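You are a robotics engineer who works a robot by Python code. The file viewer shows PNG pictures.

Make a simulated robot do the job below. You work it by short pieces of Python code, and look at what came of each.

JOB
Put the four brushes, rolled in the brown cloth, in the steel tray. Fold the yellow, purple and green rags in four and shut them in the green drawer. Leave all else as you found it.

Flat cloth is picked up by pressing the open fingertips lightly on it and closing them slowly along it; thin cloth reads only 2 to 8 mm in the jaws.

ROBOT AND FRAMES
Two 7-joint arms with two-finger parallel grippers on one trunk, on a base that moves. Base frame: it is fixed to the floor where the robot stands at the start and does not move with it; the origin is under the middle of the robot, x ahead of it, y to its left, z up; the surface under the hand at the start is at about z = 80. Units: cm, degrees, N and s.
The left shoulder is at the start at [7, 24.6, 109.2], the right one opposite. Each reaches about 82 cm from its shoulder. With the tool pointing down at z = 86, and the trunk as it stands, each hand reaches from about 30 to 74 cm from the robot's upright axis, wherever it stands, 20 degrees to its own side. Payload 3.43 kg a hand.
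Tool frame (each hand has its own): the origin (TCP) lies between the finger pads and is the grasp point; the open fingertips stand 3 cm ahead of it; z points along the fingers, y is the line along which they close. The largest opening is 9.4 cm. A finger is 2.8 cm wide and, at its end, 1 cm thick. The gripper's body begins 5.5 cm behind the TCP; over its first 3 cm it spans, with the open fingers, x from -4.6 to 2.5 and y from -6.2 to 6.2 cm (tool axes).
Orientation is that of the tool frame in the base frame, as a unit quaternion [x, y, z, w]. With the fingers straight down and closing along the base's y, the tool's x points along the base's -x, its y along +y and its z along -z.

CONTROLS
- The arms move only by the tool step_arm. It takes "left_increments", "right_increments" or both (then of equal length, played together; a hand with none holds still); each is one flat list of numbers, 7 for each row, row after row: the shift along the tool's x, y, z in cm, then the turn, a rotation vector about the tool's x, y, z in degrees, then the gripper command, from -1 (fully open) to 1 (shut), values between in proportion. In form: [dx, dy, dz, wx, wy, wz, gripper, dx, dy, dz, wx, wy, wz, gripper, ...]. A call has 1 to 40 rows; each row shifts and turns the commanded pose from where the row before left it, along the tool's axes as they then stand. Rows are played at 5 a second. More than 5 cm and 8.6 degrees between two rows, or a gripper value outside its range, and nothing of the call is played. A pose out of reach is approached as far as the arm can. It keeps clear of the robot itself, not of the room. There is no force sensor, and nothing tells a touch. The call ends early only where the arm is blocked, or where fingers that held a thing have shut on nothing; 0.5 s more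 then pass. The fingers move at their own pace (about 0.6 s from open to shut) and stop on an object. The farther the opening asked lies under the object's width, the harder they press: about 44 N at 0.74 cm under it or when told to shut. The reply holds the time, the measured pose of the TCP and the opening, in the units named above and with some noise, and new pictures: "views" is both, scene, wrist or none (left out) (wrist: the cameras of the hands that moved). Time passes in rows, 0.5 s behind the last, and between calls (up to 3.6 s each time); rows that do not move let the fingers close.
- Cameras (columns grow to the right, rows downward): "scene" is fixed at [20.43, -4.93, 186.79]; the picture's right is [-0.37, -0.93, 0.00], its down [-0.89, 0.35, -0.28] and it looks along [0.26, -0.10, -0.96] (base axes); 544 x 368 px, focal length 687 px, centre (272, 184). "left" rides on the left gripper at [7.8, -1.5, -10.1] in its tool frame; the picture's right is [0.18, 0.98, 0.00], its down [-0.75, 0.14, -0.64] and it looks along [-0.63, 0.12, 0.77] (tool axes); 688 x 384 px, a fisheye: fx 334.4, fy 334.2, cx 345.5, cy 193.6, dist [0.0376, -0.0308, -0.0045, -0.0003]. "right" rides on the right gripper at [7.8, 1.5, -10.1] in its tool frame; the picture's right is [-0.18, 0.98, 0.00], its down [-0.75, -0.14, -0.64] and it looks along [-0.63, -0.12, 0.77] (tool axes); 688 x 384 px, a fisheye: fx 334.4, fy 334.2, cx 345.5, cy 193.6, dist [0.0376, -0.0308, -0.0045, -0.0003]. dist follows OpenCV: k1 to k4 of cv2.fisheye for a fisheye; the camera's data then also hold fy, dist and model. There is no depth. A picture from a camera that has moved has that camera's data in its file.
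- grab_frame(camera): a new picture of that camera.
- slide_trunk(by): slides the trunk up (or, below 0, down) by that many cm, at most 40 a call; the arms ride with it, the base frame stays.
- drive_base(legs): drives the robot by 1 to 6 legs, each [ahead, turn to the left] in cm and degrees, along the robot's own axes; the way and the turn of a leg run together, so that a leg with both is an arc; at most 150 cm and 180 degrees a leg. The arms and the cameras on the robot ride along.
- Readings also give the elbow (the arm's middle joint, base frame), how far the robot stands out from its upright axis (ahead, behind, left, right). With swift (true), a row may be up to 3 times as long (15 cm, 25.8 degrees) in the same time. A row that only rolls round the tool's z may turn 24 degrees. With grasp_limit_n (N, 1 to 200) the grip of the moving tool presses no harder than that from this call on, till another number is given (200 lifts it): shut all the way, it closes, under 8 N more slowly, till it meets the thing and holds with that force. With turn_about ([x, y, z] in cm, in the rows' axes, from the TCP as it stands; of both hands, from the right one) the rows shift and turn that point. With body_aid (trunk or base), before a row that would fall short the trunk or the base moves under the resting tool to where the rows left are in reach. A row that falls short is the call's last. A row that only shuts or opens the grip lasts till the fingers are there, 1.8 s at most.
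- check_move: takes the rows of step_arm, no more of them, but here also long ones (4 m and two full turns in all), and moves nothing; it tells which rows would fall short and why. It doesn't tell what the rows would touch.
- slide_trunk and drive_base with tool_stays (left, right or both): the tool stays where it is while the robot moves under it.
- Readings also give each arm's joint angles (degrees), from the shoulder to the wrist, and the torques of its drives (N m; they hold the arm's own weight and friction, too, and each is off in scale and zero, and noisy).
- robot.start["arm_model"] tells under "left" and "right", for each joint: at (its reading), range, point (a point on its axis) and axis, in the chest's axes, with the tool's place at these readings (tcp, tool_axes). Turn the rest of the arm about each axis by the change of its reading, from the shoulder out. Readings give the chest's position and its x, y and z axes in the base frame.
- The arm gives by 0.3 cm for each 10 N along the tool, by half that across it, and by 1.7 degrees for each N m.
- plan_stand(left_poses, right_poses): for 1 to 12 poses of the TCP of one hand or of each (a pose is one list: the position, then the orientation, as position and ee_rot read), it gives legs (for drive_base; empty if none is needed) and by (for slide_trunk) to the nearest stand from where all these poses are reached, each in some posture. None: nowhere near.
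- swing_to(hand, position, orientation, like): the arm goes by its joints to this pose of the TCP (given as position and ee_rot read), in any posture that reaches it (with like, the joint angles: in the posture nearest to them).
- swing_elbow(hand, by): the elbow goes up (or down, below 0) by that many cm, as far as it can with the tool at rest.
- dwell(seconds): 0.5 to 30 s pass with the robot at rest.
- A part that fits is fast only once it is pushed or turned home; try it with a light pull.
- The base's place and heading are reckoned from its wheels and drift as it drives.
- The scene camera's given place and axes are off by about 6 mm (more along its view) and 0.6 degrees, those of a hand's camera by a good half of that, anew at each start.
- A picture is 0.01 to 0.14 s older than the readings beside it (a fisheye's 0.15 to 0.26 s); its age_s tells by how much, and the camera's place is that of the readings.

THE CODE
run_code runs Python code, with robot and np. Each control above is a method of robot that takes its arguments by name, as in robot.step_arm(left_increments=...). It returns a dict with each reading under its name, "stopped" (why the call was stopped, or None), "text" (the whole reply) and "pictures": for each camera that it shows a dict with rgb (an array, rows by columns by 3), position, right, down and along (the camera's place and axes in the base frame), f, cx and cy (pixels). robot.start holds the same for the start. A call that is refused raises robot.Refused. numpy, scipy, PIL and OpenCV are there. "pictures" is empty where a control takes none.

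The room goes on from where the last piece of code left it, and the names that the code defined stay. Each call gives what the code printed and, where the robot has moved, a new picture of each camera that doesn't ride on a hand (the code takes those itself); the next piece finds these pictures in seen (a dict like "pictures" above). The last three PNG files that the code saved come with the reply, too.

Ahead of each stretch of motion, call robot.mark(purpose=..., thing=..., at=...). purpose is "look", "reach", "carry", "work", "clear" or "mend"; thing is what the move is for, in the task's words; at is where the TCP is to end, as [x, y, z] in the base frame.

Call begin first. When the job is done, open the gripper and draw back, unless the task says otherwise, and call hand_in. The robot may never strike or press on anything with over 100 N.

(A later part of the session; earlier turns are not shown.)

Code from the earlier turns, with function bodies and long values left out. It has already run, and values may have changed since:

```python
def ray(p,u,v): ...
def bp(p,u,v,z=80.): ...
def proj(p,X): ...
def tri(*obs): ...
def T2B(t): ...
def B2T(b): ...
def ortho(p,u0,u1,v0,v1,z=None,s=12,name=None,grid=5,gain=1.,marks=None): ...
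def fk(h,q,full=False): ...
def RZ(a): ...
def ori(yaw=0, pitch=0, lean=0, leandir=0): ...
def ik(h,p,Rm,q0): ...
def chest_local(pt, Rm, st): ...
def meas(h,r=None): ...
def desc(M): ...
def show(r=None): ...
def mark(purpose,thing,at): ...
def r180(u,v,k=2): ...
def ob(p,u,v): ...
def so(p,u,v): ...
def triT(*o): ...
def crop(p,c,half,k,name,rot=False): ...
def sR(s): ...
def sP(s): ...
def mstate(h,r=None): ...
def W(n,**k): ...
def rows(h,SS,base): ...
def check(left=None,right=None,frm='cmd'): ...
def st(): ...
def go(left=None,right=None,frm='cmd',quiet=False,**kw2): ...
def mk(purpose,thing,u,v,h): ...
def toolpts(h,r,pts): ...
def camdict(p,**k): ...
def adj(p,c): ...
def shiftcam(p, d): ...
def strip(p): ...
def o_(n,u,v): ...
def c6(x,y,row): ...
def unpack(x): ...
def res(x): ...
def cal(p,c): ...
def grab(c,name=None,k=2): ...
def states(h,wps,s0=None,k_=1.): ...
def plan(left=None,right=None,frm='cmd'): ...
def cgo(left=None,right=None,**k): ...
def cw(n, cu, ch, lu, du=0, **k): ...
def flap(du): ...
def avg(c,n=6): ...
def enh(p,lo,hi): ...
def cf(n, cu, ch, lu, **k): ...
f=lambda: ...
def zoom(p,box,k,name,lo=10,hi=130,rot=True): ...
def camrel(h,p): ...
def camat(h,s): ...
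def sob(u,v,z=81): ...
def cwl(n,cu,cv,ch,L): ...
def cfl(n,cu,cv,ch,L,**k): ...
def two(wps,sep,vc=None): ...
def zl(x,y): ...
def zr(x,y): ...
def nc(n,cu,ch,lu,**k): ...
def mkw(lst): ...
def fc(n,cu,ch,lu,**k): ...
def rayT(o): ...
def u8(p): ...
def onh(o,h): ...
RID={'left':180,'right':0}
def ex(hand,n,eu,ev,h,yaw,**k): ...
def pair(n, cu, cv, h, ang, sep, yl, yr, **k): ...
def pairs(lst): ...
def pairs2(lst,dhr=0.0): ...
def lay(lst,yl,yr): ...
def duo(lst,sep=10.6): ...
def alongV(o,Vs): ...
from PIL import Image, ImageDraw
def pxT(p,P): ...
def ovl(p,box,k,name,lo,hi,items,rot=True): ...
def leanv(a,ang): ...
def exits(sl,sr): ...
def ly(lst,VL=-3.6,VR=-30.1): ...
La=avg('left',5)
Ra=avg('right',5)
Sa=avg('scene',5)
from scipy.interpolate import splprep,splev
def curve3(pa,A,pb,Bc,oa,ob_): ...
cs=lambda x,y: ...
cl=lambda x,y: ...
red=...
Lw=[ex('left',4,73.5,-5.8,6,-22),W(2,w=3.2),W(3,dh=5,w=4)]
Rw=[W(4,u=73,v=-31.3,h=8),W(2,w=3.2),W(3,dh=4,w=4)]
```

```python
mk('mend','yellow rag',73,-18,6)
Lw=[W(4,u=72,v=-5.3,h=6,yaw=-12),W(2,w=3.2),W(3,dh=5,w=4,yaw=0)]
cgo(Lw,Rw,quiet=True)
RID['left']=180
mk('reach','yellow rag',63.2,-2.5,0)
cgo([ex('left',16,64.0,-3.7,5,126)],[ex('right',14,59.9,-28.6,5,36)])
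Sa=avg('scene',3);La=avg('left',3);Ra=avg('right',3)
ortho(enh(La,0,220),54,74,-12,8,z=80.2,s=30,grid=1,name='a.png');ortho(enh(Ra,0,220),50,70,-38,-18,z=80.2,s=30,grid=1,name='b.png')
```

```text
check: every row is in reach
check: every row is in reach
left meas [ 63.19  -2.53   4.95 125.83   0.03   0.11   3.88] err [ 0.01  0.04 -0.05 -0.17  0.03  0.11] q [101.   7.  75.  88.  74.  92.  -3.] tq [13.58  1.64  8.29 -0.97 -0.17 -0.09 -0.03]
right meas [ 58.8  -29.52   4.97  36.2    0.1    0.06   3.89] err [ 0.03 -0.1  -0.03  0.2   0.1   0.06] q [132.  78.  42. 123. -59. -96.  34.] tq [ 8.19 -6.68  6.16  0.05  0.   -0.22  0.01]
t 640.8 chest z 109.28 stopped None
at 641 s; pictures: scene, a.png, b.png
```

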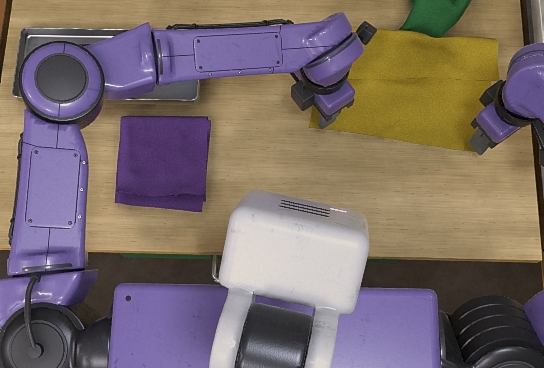

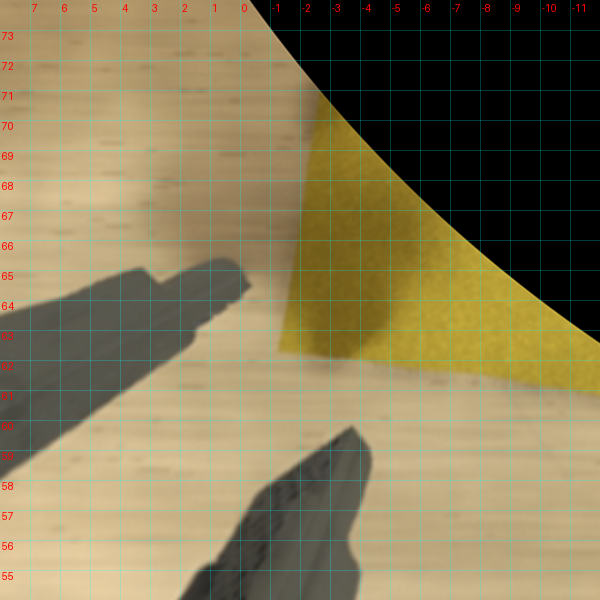

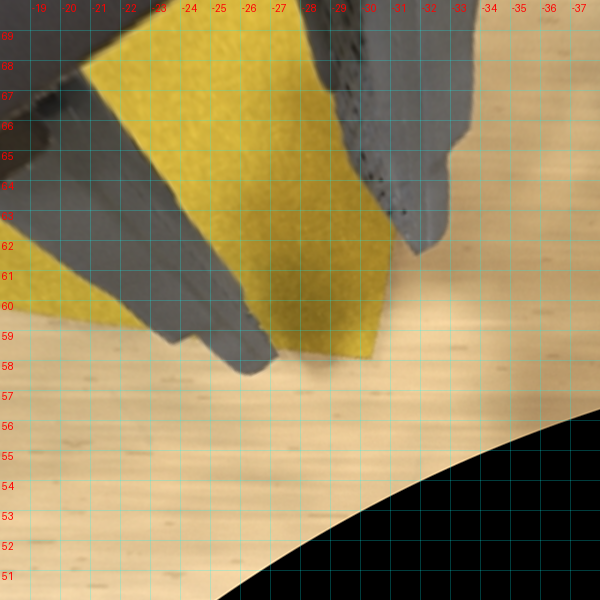

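```python
mk('reach','yellow rag',63.1,-2.3,0)
Lw=[ex('left',4,63.92,-3.5,0.6,126),W(2,h=-0.15),W(6,w=0)]
Rw=[ex('right',4,60.2,-28.7,0.6,36),W(2,h=-0.15),W(6,w=0)]
cgo(Lw,Rw,grasp_limit_n=25)
La=avg('left',3);Ra=avg('right',3)
zoom(La,(500,420,900,720),5,'a.png',0,220); zoom(Ra,(500,420,900,720),5,'b.png',0,220)
```

```text
check: every row is in reach
left meas [ 63.08  -2.45   0.13 125.74   0.24  -0.42   0.25] err [-0.01 -0.08  0.28 -0.26  0.24 -0.42] q [96.  6. 72. 87. 72. 86. -1.] tq [11.16  2.3   5.97 -0.29 -0.21  0.14  0.01]
right meas [ 59.07 -29.58   0.06  36.31   0.2    0.11   0.17] err [ 0.01 -0.05  0.21  0.31  0.2   0.11] q [125.  76.  39. 121. -67. -85.  30.] tq [ 7.67 -5.1   4.35  0.53 -0.15 -0.38  0.  ]
t 650.9 chest z 109.28 stopped None
at 651 s; pictures: scene, a.png, b.png
```

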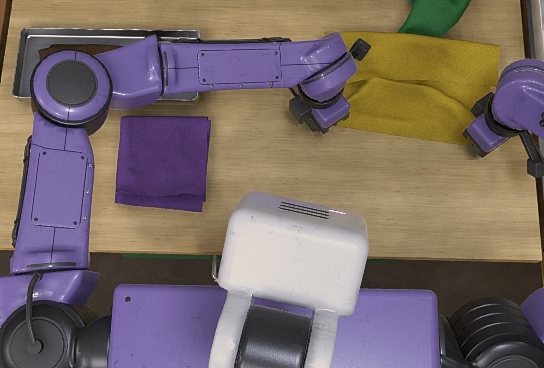

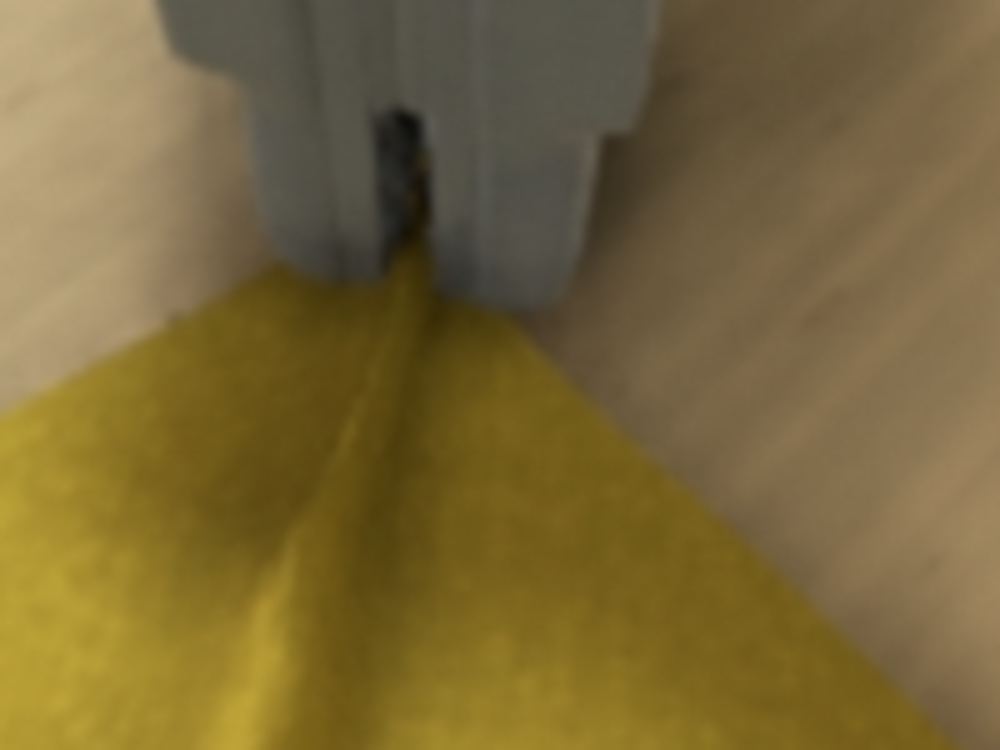

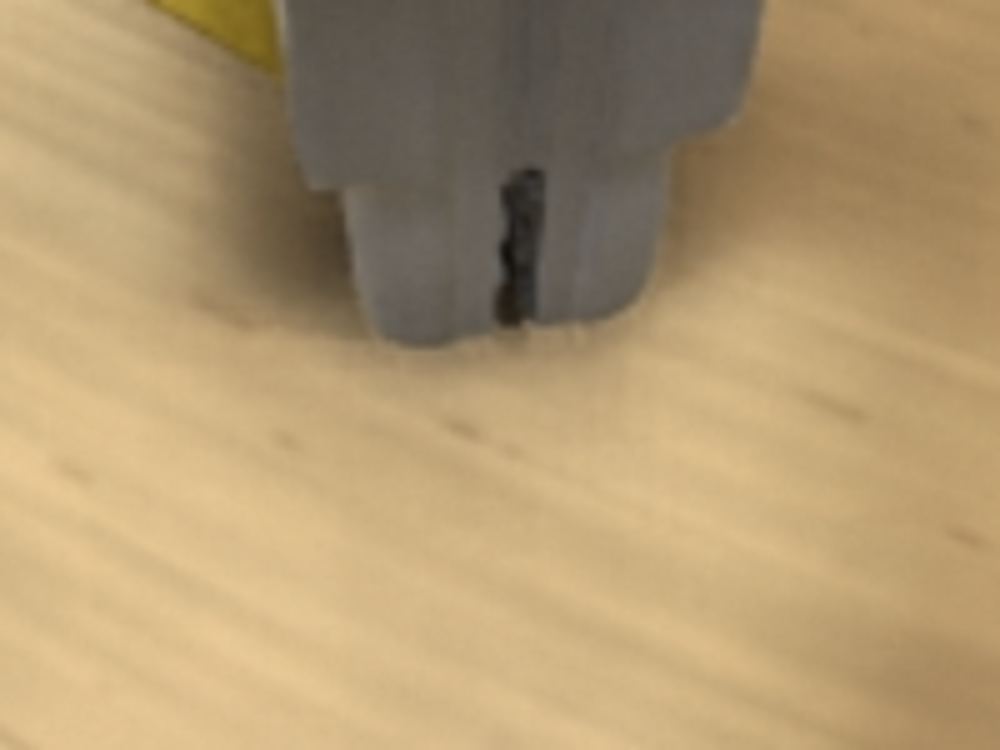

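```python
mk('work','yellow rag',60,-14,10)
cgo(*pairs([(6,61,-15.2,10,79,24.8,124,34)]))
Sa=grab('scene','s.png'); grab('right','r.png');grab('left','l.png')
```

```text
check: every row is in reach
left meas [ 62.6   -1.83   9.92 124.21   0.22  -0.07   0.25] err [ 0.02  0.04 -0.08  0.21  0.22 -0.07] q [106.   9.  77.  90.  77.  96.  -6.] tq [13.79  3.23  8.28 -1.29 -0.11  0.04 -0.06]
right meas [ 57.46 -28.26   9.97  34.12   0.1    0.05   0.17] err [-0.01 -0.1  -0.03  0.12  0.1   0.05] q [ 141.   79.   41.  127.  -49. -105.   42.] tq [ 8.47 -7.53  6.1  -0.72  0.04 -0.34  0.04]
t 652.7 chest z 109.27 stopped None
at 653 s; pictures: scene, s.png, r.png, l.png
```

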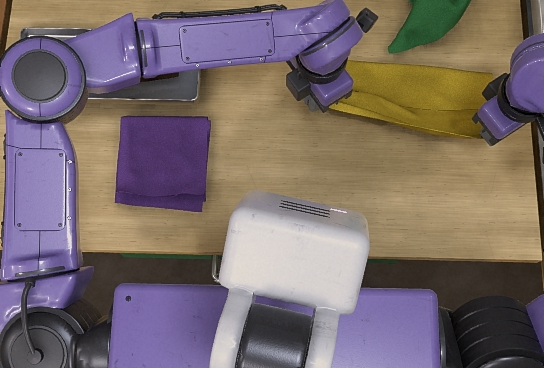

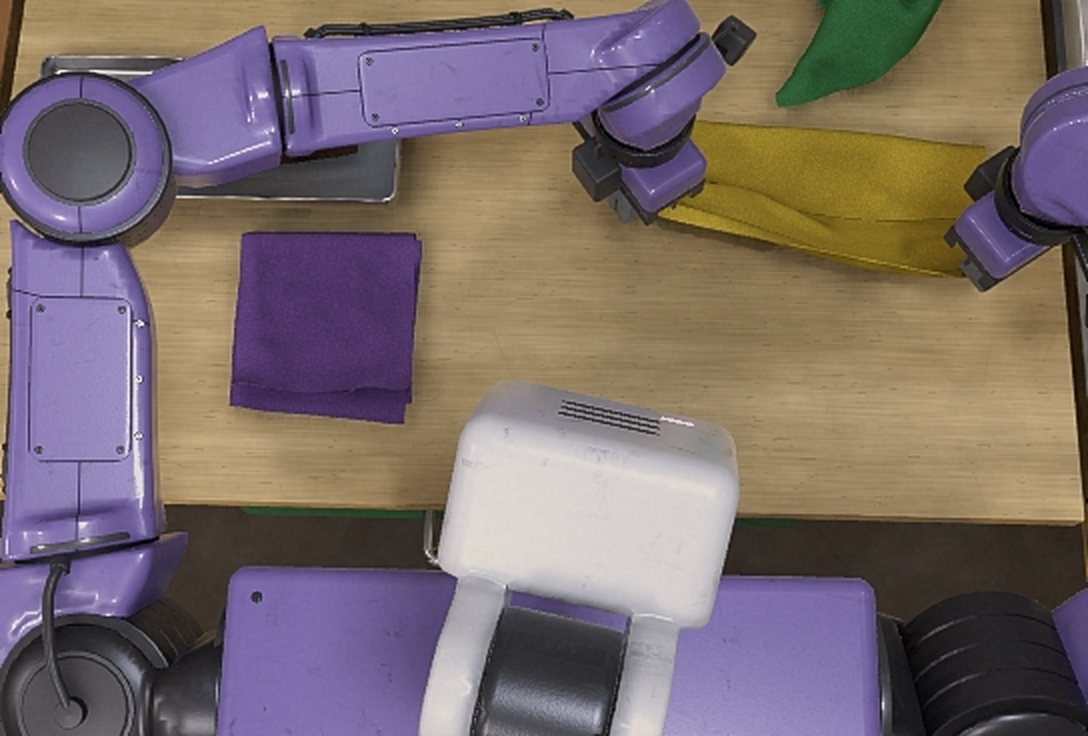

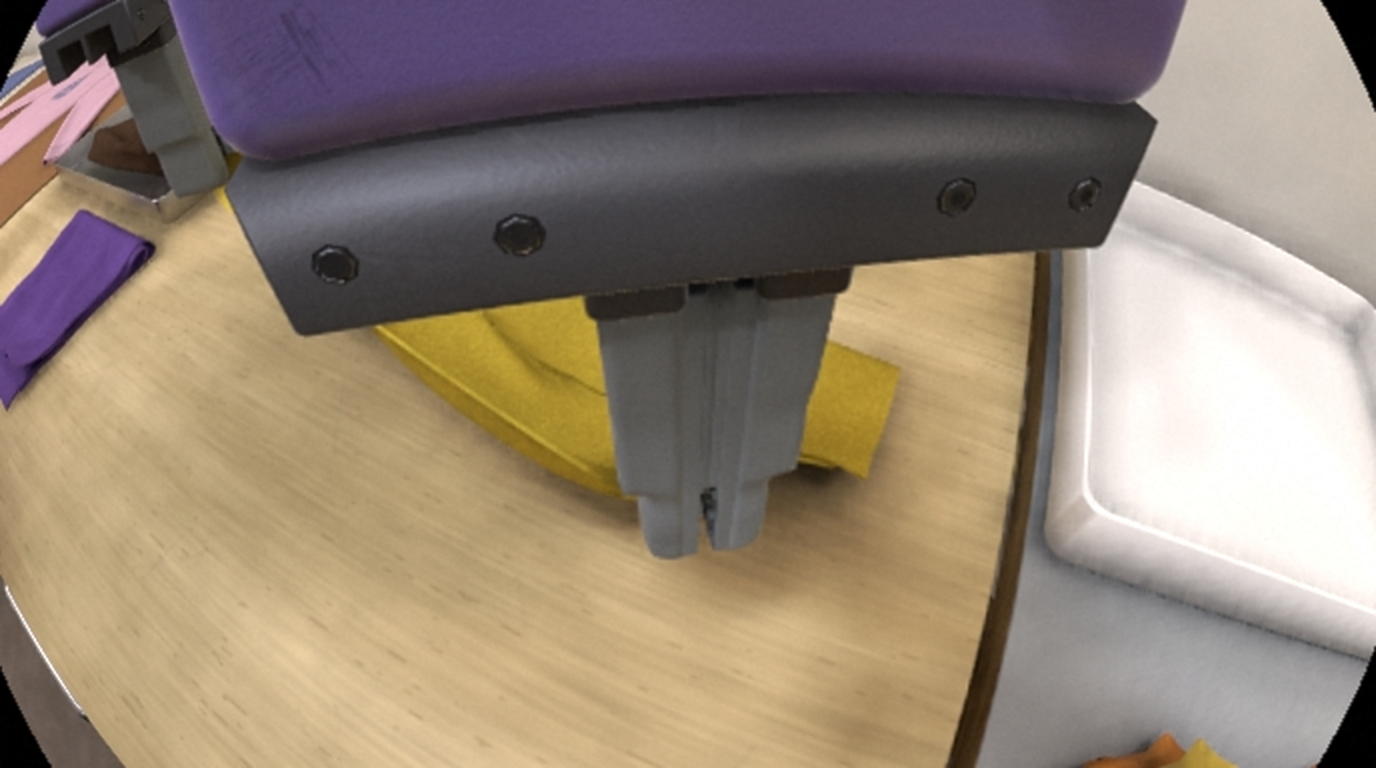

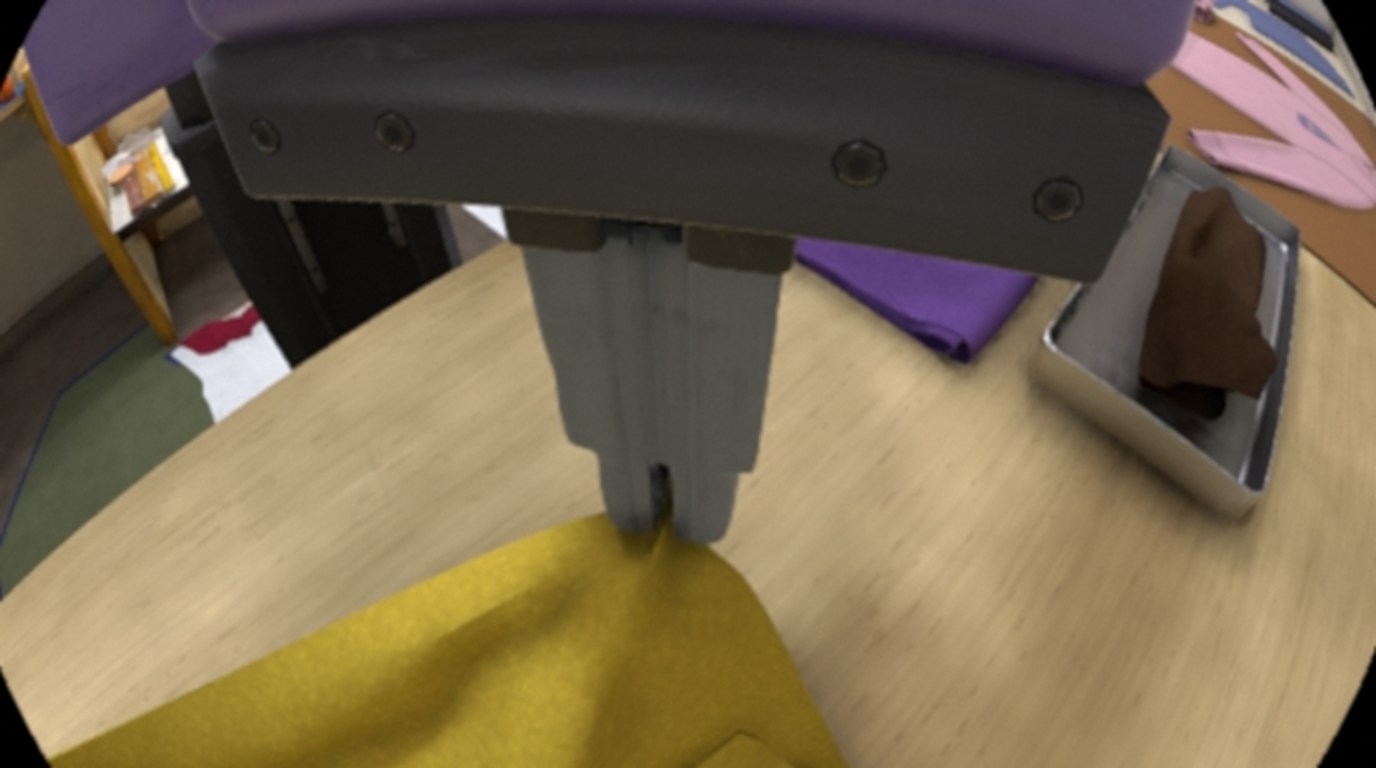

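```python
ang=57; e=np.array([np.cos(np.radians(ang)),np.sin(np.radians(ang))]); nn=np.array([e[1],-e[0]])
C0=np.array([53.8,-9.5])
def PP(lst,sep=24.8,yl=102,yr=12): return pairs([(n,*(C0+d*nn),h,ang,sep,yl,yr) for n,d,h in lst])
L1,R1=pairs([(6,58,-13,24,70,24.8,115,25),(5,*C0,30.5,ang,24.8,102,12)])
L2,R2=PP([(6,6,26.2),(4,11,23.3),(7,20,13.8)])
L3,R3=PP([(3,15,11.4),(3,10,9.5),(3,6,5.8),(2,4.4,2.6),(2,4.2,0.9)])
check(L1+L2,R1+R2); check(L1+L2[-1:]+L3,R1+R2[-1:]+R3)
```

```text
check: left hand would fall short: row 26, 27, 28 (row 26: joint 2 at its end (1 is at the shoulder); short by 1.0 cm and 0.0 degrees; no clear posture reaches the last pose from here; it does with the base 10.0 cm ahead and 0.0 to the left; it does with the tool turned by [-6.0, -29.0, 0.0] degrees about the base axes; with body_aid the robot looks for a place from which the rows are in reach)
check: left hand would fall short: row 19, 20 (row 19: the arm would meet the robot's body; short by 1.8 cm and 0.0 degrees; another posture of the arm reaches the last pose; with body_aid the robot looks for a place from which the rows are in reach)
at 653 s; pictures: scene
```

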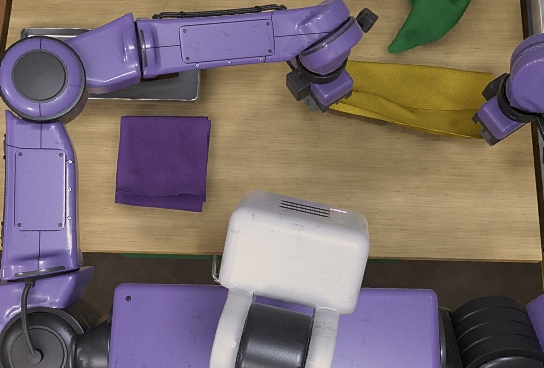

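```python
def addlean(Ws,ls):
    for w,l in zip(Ws,ls): w[1].update(lu=l[0],lv=l[1])
    return Ws
L2,R2=PP([(6,6,26.2),(4,11,23.3),(7,19.5,13.8)]); addlean(L2,[(4,-3),(9,-7),(15,-11)])
L3,R3=PP([(3,15,11.4),(3,10,9.5),(3,6,5.8),(2,4.4,2.6),(2,4.2,0.9)]); addlean(L3,[(10,-8),(5,-4),(1,-1),(0,0),(0,0)])
check(L1+L2,R1+R2); check(L1+L2[-1:]+L3,R1+R2[-1:]+R3)
```

```text
check: every row is in reach
check: every row is in reach
at 653 s; pictures: scene
```

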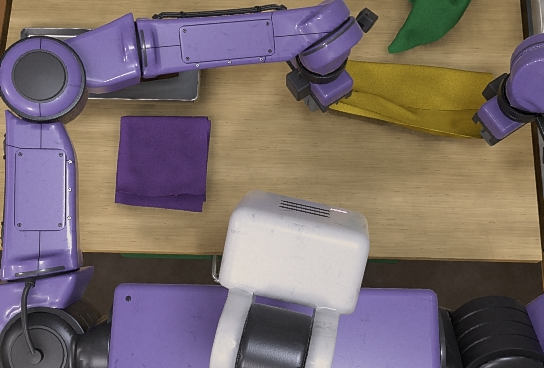

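```python
mk('work','yellow rag',*C0,30.5)
cgo(L1,R1); robot.dwell(seconds=0.6)
Sa=grab('scene','s.png'); Ra=grab('right','r.png');La=grab('left','l.png')
```

```text
check: every row is in reach
left meas [ 60.24   2.27  30.38 102.21   0.26   0.25   0.25] err [-0.02  0.   -0.12  0.21  0.26  0.25] q [129.  15.  83.  86.  87. 119. -46.] tq [12.24  3.47  7.2  -3.05 -0.15 -0.02 -0.07]
right meas [ 45.7  -20.34  30.46  12.32   0.14  -0.07   0.17] err [ 0.03 -0.15 -0.04  0.32  0.14 -0.07] q [ 156.   71.   72.  132.    9. -140.  106.] tq [ 5.51 -6.67  3.49 -4.33  0.04 -0.27  0.04]
t 655.4 chest z 109.18 stopped None
at 658 s; pictures: scene, s.png, r.png, l.png
```

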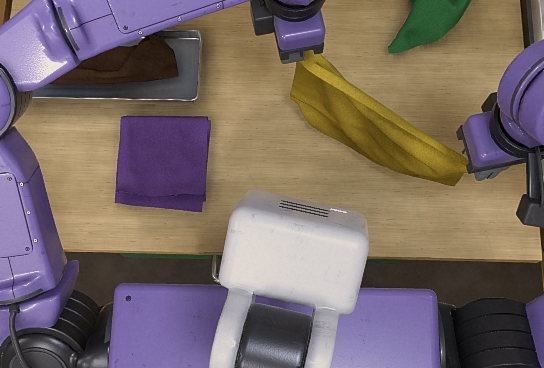

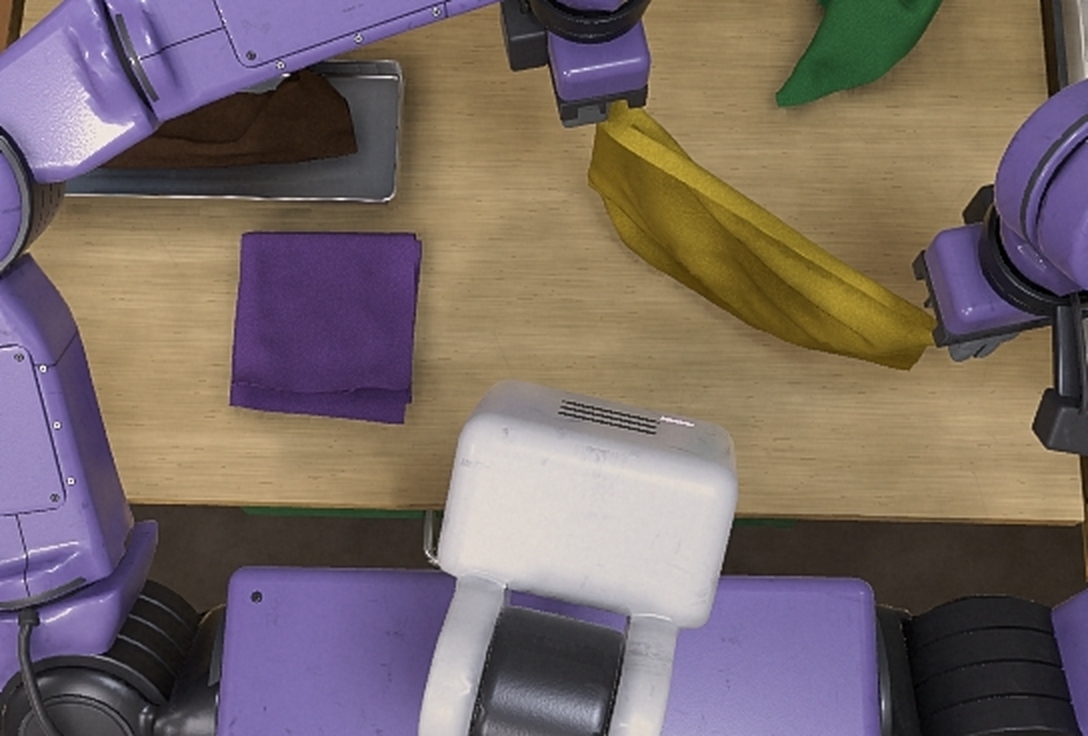

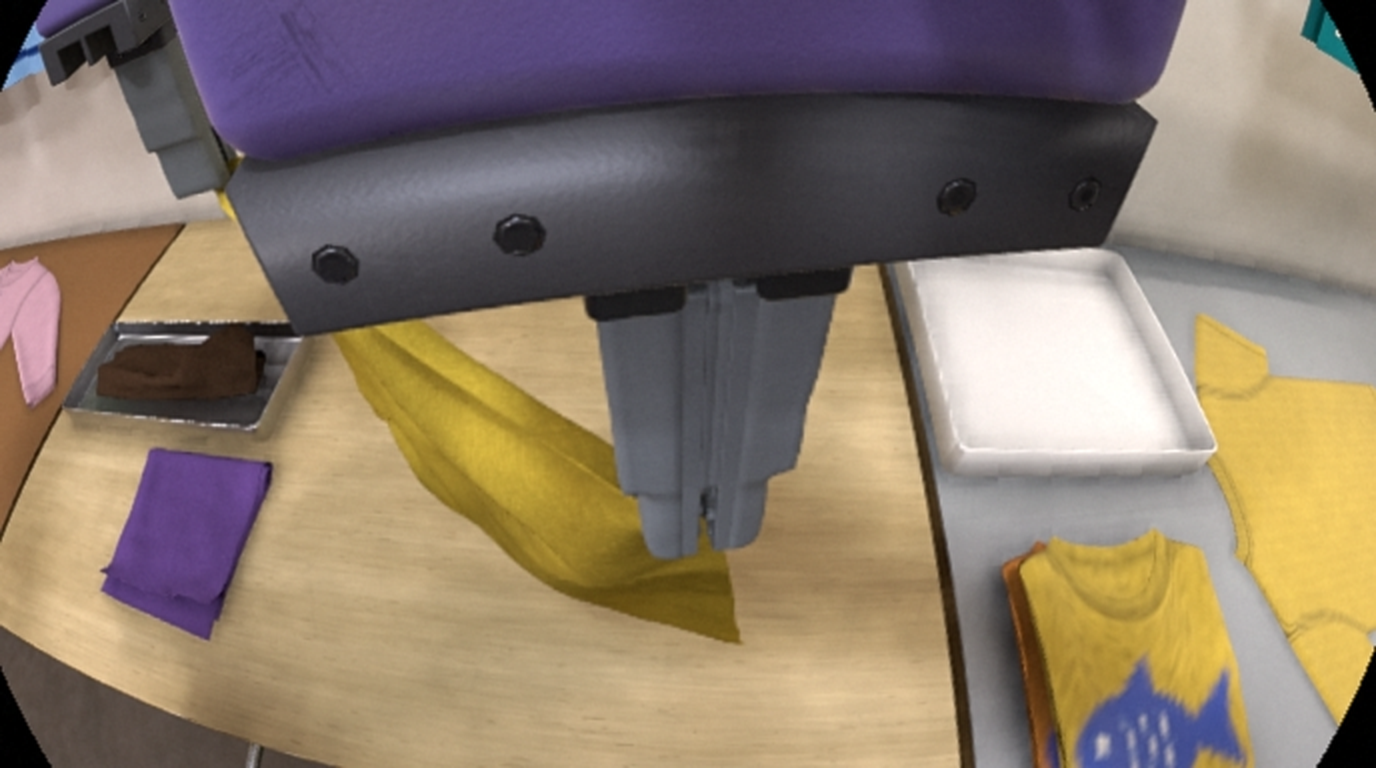

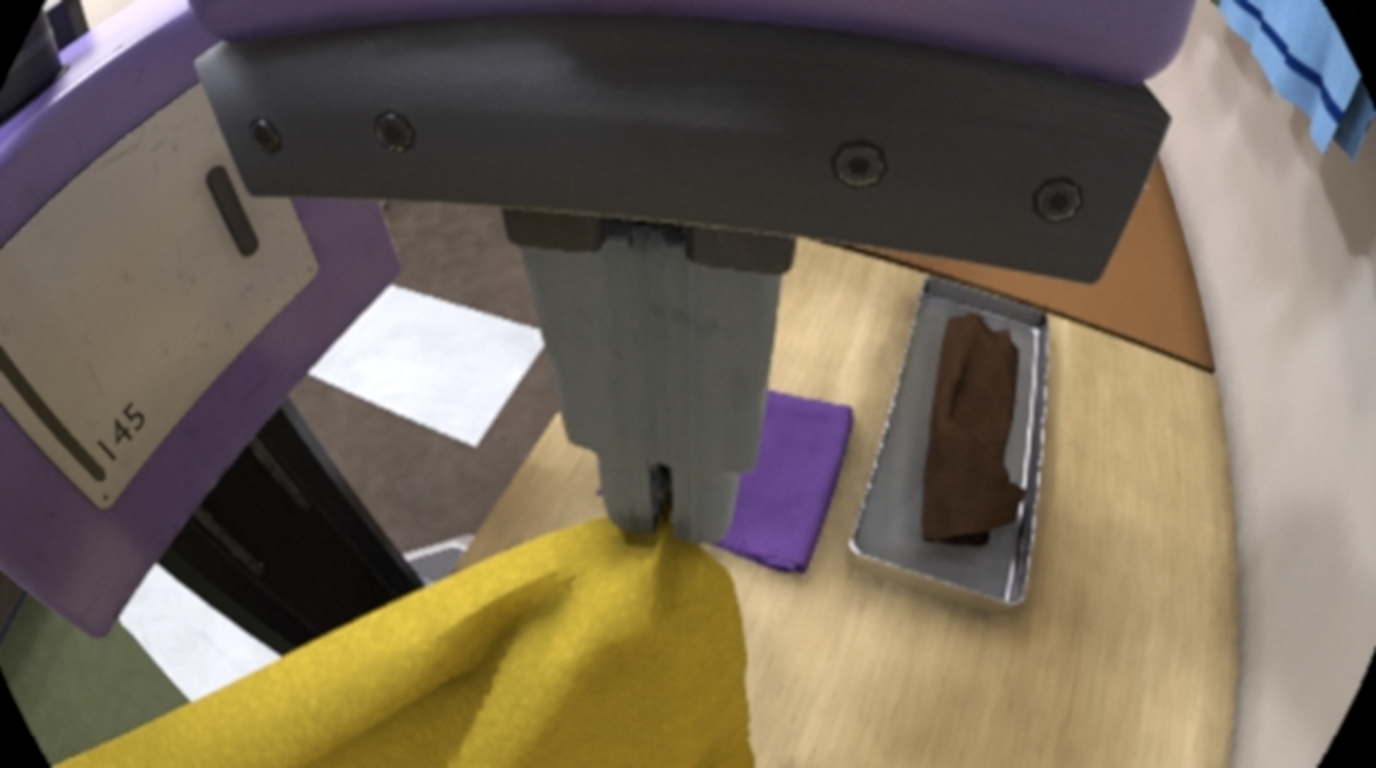

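```python
print(triT(so(Sa,910,369),ob(Ra,741,643)))
mk('work','yellow rag',*(C0+19.5*nn),13.8)
cgo(L2,R2)
Sa=avg('scene',3);La=avg('left',3);Ra=avg('right',3)
ortho(enh(Sa,0,200),44,80,-38,10,z=80.2,s=24,grid=2,name='a.png'); grab('right','r.png')
```

```text
(array([ 50.27, -23.51,  86.57]), [0.36, 0.36])
check: every row is in reach
left meas [ 76.65  -8.3   13.7  101.82  15.18 -10.96   0.25] err [ 0.04  0.05 -0.1  -0.18  0.18  0.04] q [104.  -2.  80.  62.  74.  83. -38.] tq [14.93  3.5   7.62 -1.45 -0.44 -0.44  0.01]
right meas [ 62.05 -30.93  13.7   12.21   0.14  -0.07   0.17] err [ 0.02 -0.12 -0.1   0.21  0.14 -0.07] q [ 125.   76.   63.  114.  -43. -113.   62.] tq [ 9.51 -5.39  6.44 -0.57 -0.08 -0.18  0.  ]
t 661.7 chest z 109.18 stopped None
at 662 s; pictures: scene, a.png, r.png
```

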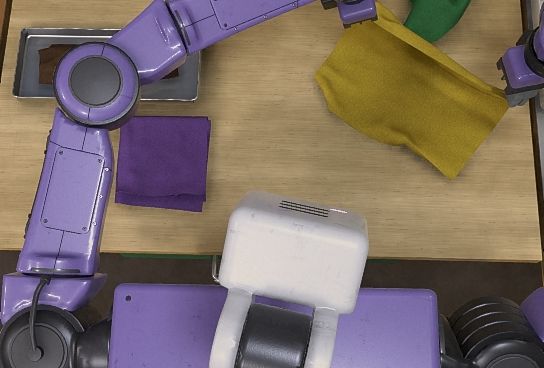

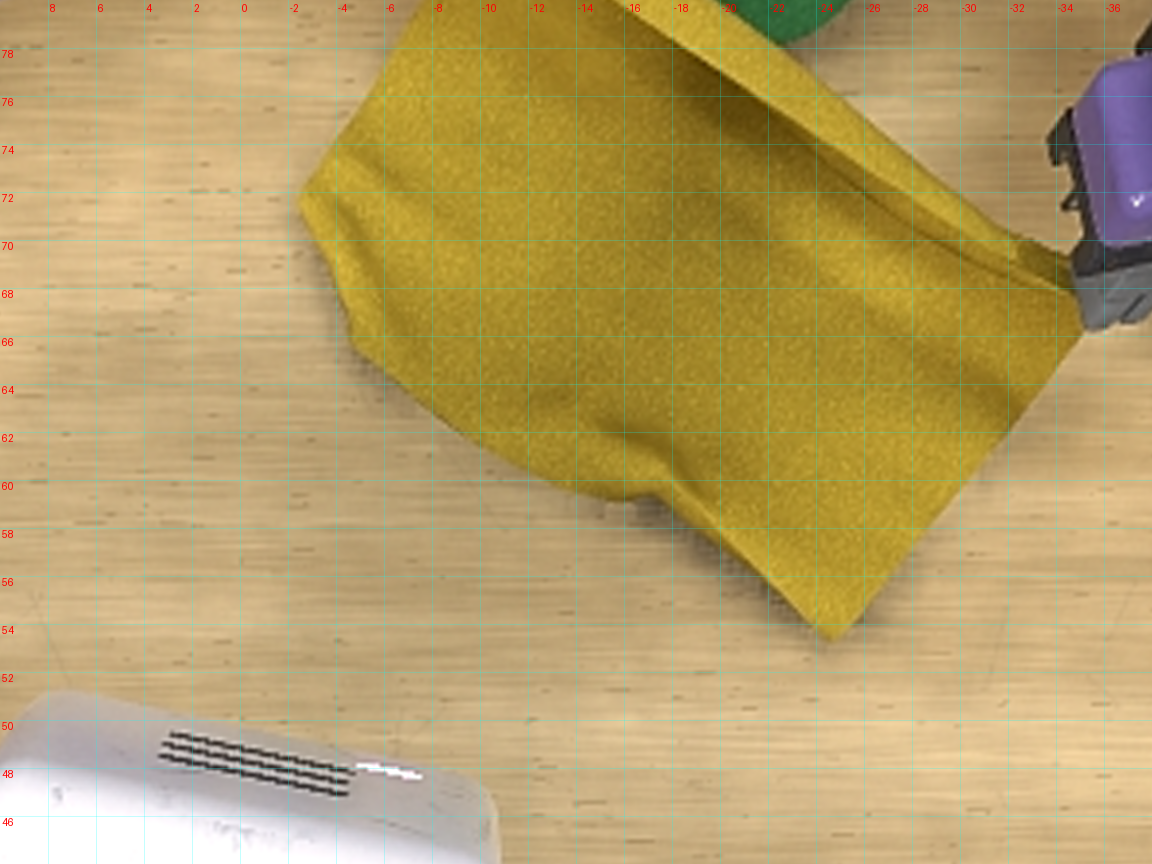

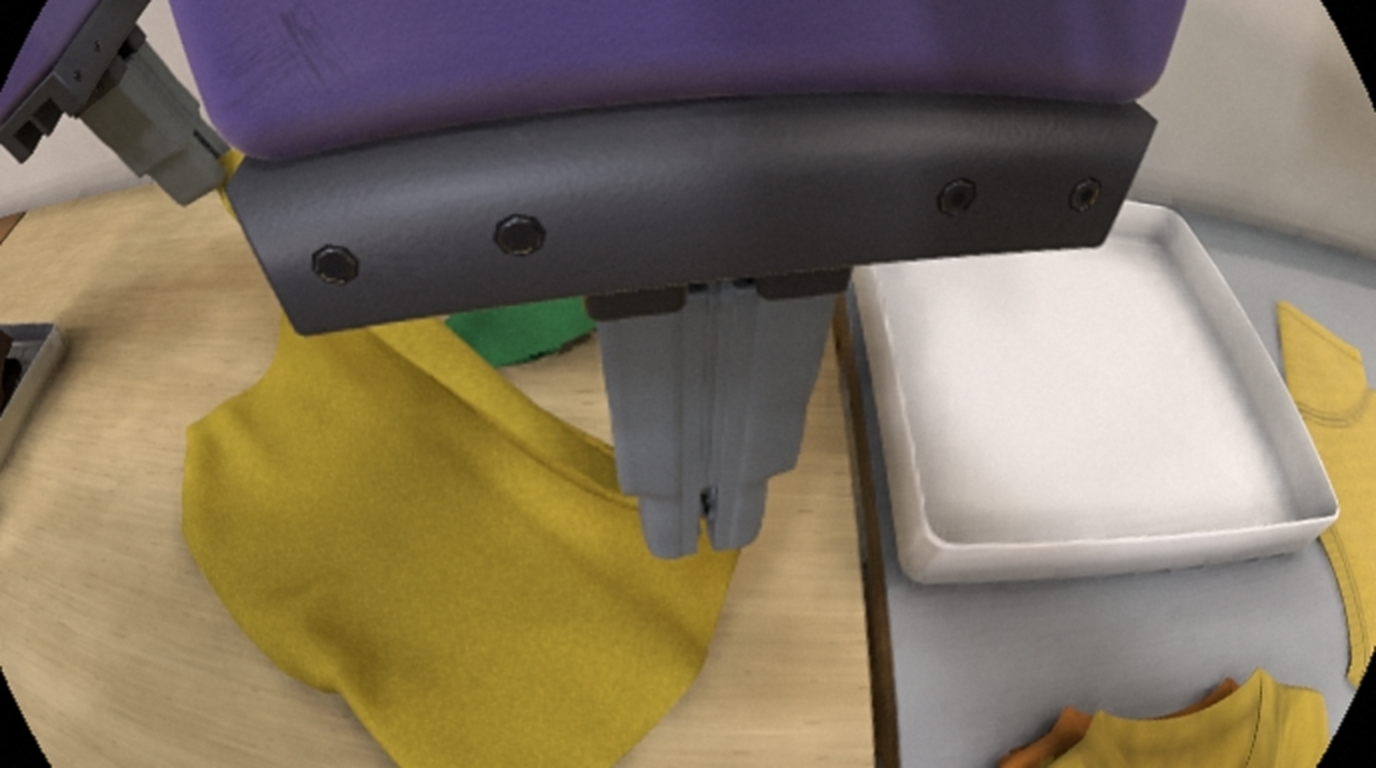

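```python
im=Image.open('s.png').crop((560,80,960,400)).resize((1200,960),Image.BICUBIC); im=Image.fromarray(np.clip(np.asarray(im)*1.4,0,255).astype(np.uint8)); im.save('b.png')
zoom(Sa,(600,60,1040,380),6,'a.png',10,200,rot=False); grab('left','l.png')
```

```text
at 662 s; pictures: b.png, a.png, l.png
```

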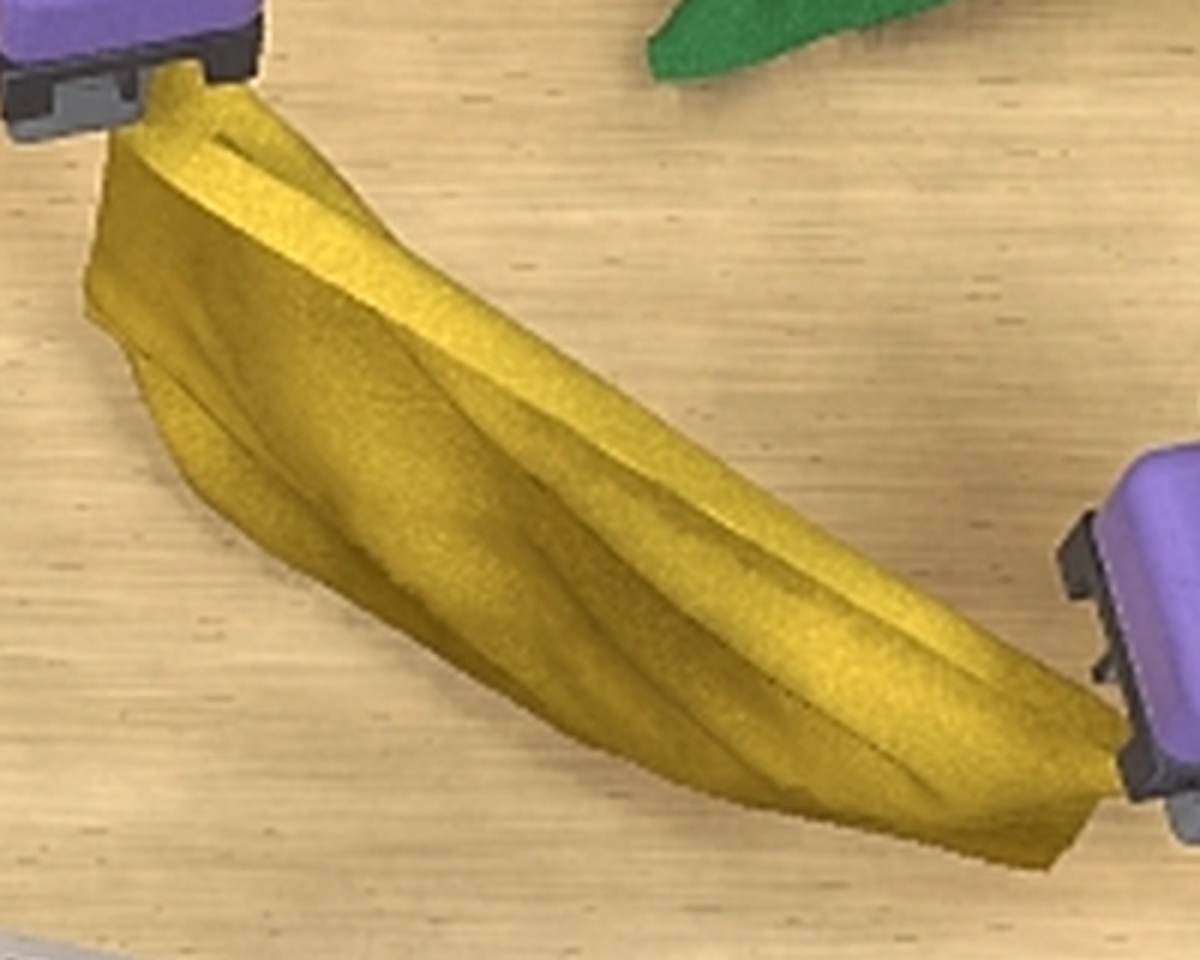

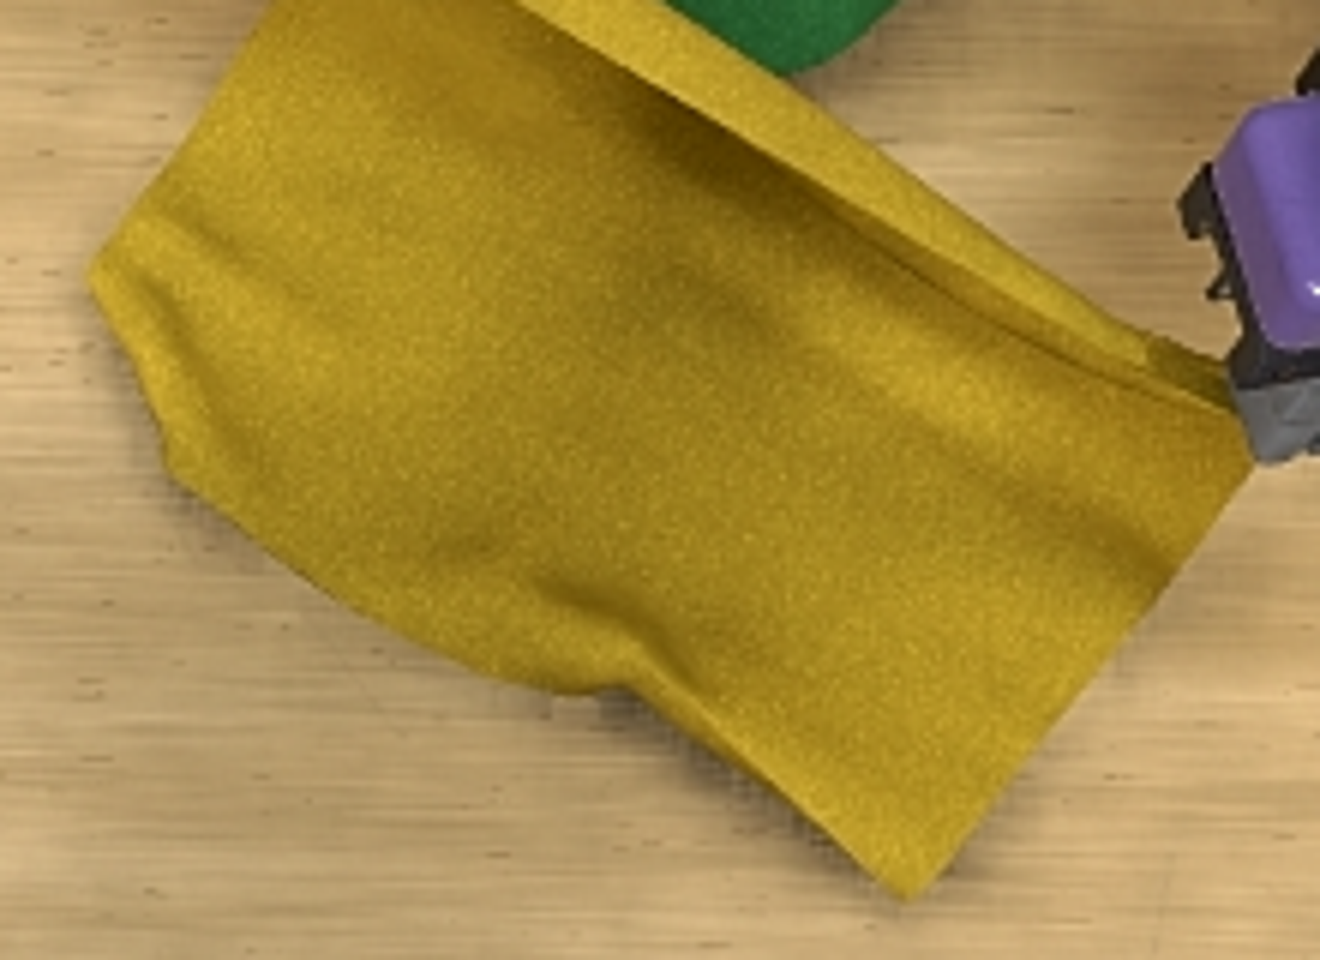

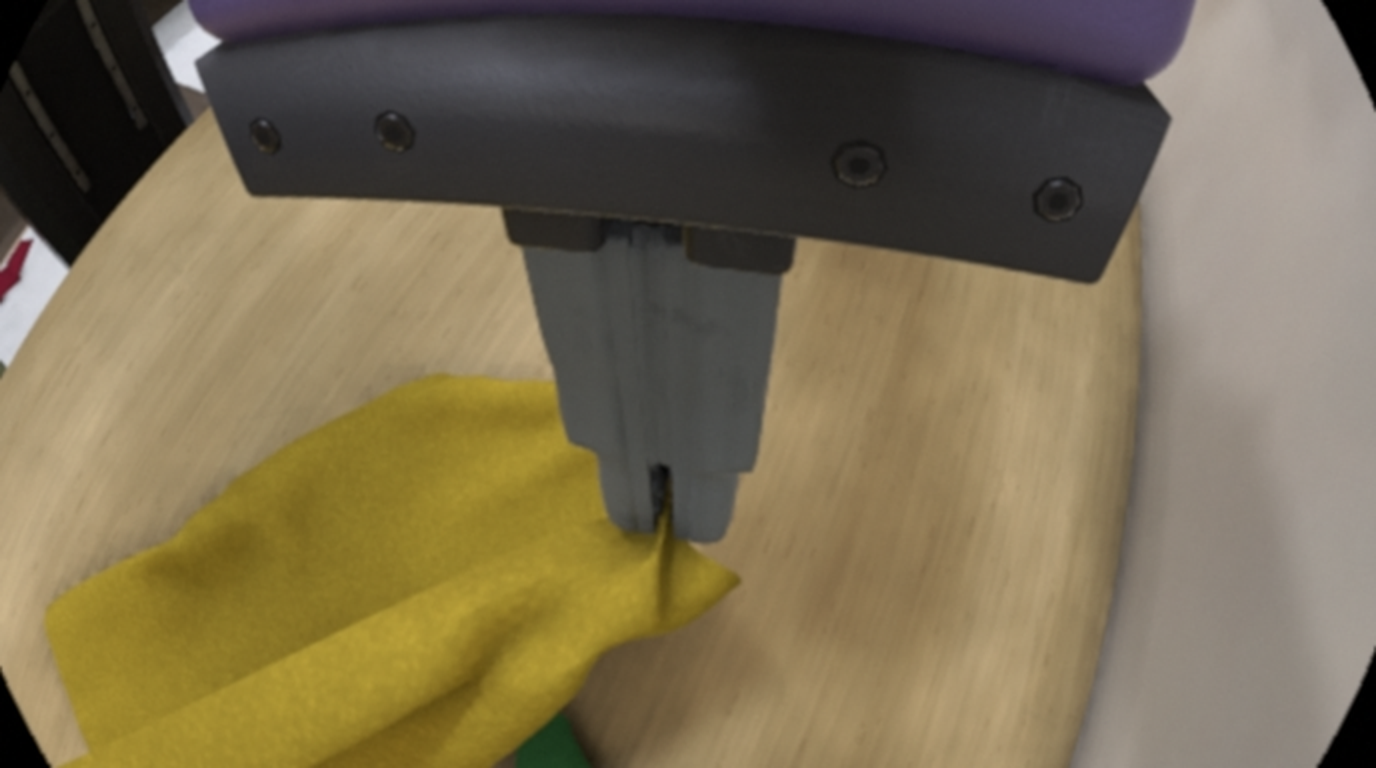

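```python
mk('mend','yellow rag',*(C0+20.5*nn),23)
L4,R4=PP([(8,21,22.5)]); addlean(L4,[(19,-14)])
cgo(L4,R4)
Sa=avg('scene',3)
ortho(enh(Sa,0,200),48,84,-38,10,z=80.2,s=24,grid=2,name='a.png'); grab('right','r.png')
```

```text
check: every row is in reach
left meas [ 77.9   -9.19  22.41 101.82  19.03 -13.91   0.25] err [ 0.02 -0.02 -0.09 -0.18  0.03  0.09] q [110.  -4.  83.  57.  76.  87. -42.] tq [14.73  4.58  7.06 -1.58 -0.48 -0.48  0.  ]
right meas [ 63.3  -31.7   22.4   12.32   0.14  -0.07   0.17] err [ 0.01 -0.07 -0.1   0.32  0.14 -0.07] q [ 132.   71.   67.  105.  -27. -128.   67.] tq [10.54 -6.28  6.43 -1.44  0.07 -0.27  0.06]
t 664.0 chest z 109.19 stopped None
at 664 s; pictures: scene, a.png, r.png
```

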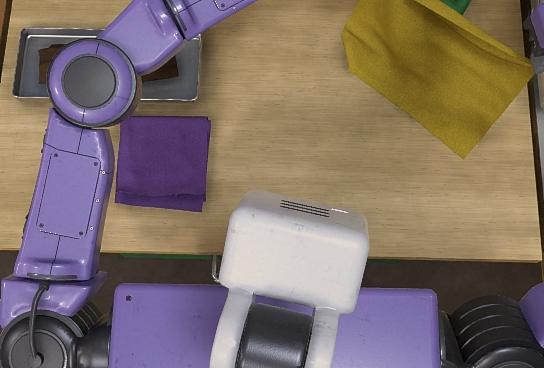

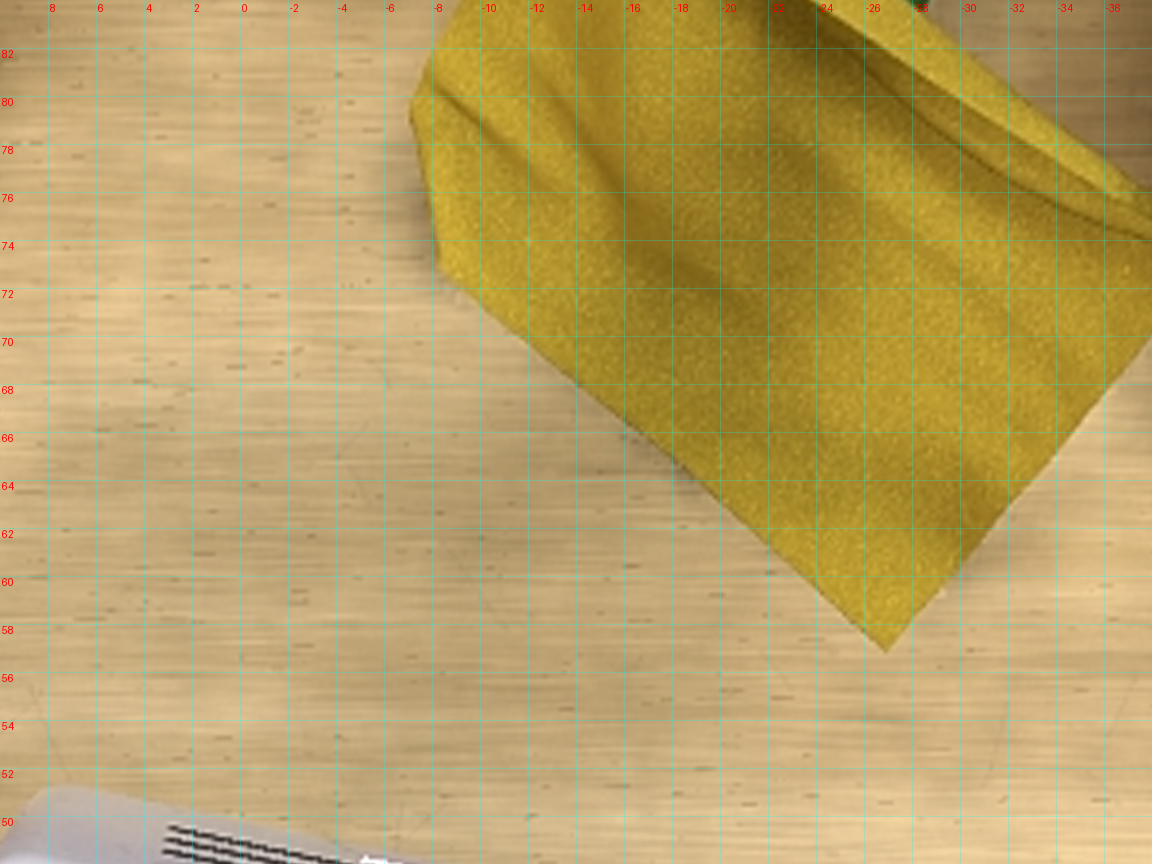

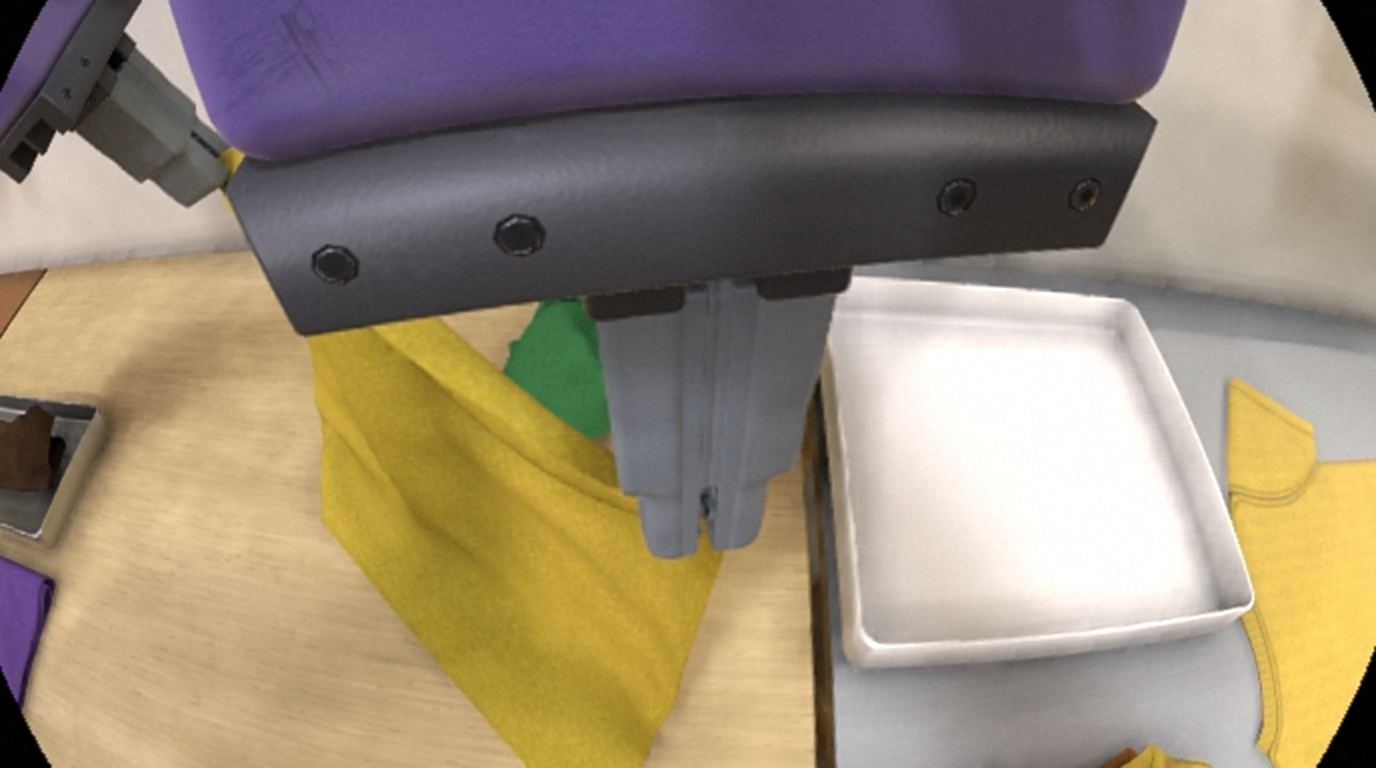

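```python
La=avg('left',5);Ra=avg('right',5);Sa=avg('scene',5)
zoom(La,(300,250,1000,768),4,'a.png',10,200)
zoom(Sa,(660,0,860,200),12,'b.png',10,200,rot=False)
zoom(Ra,(280,330,500,600),8,'c.png',10,220)
```

```text
at 664 s; pictures: a.png, b.png, c.png
```

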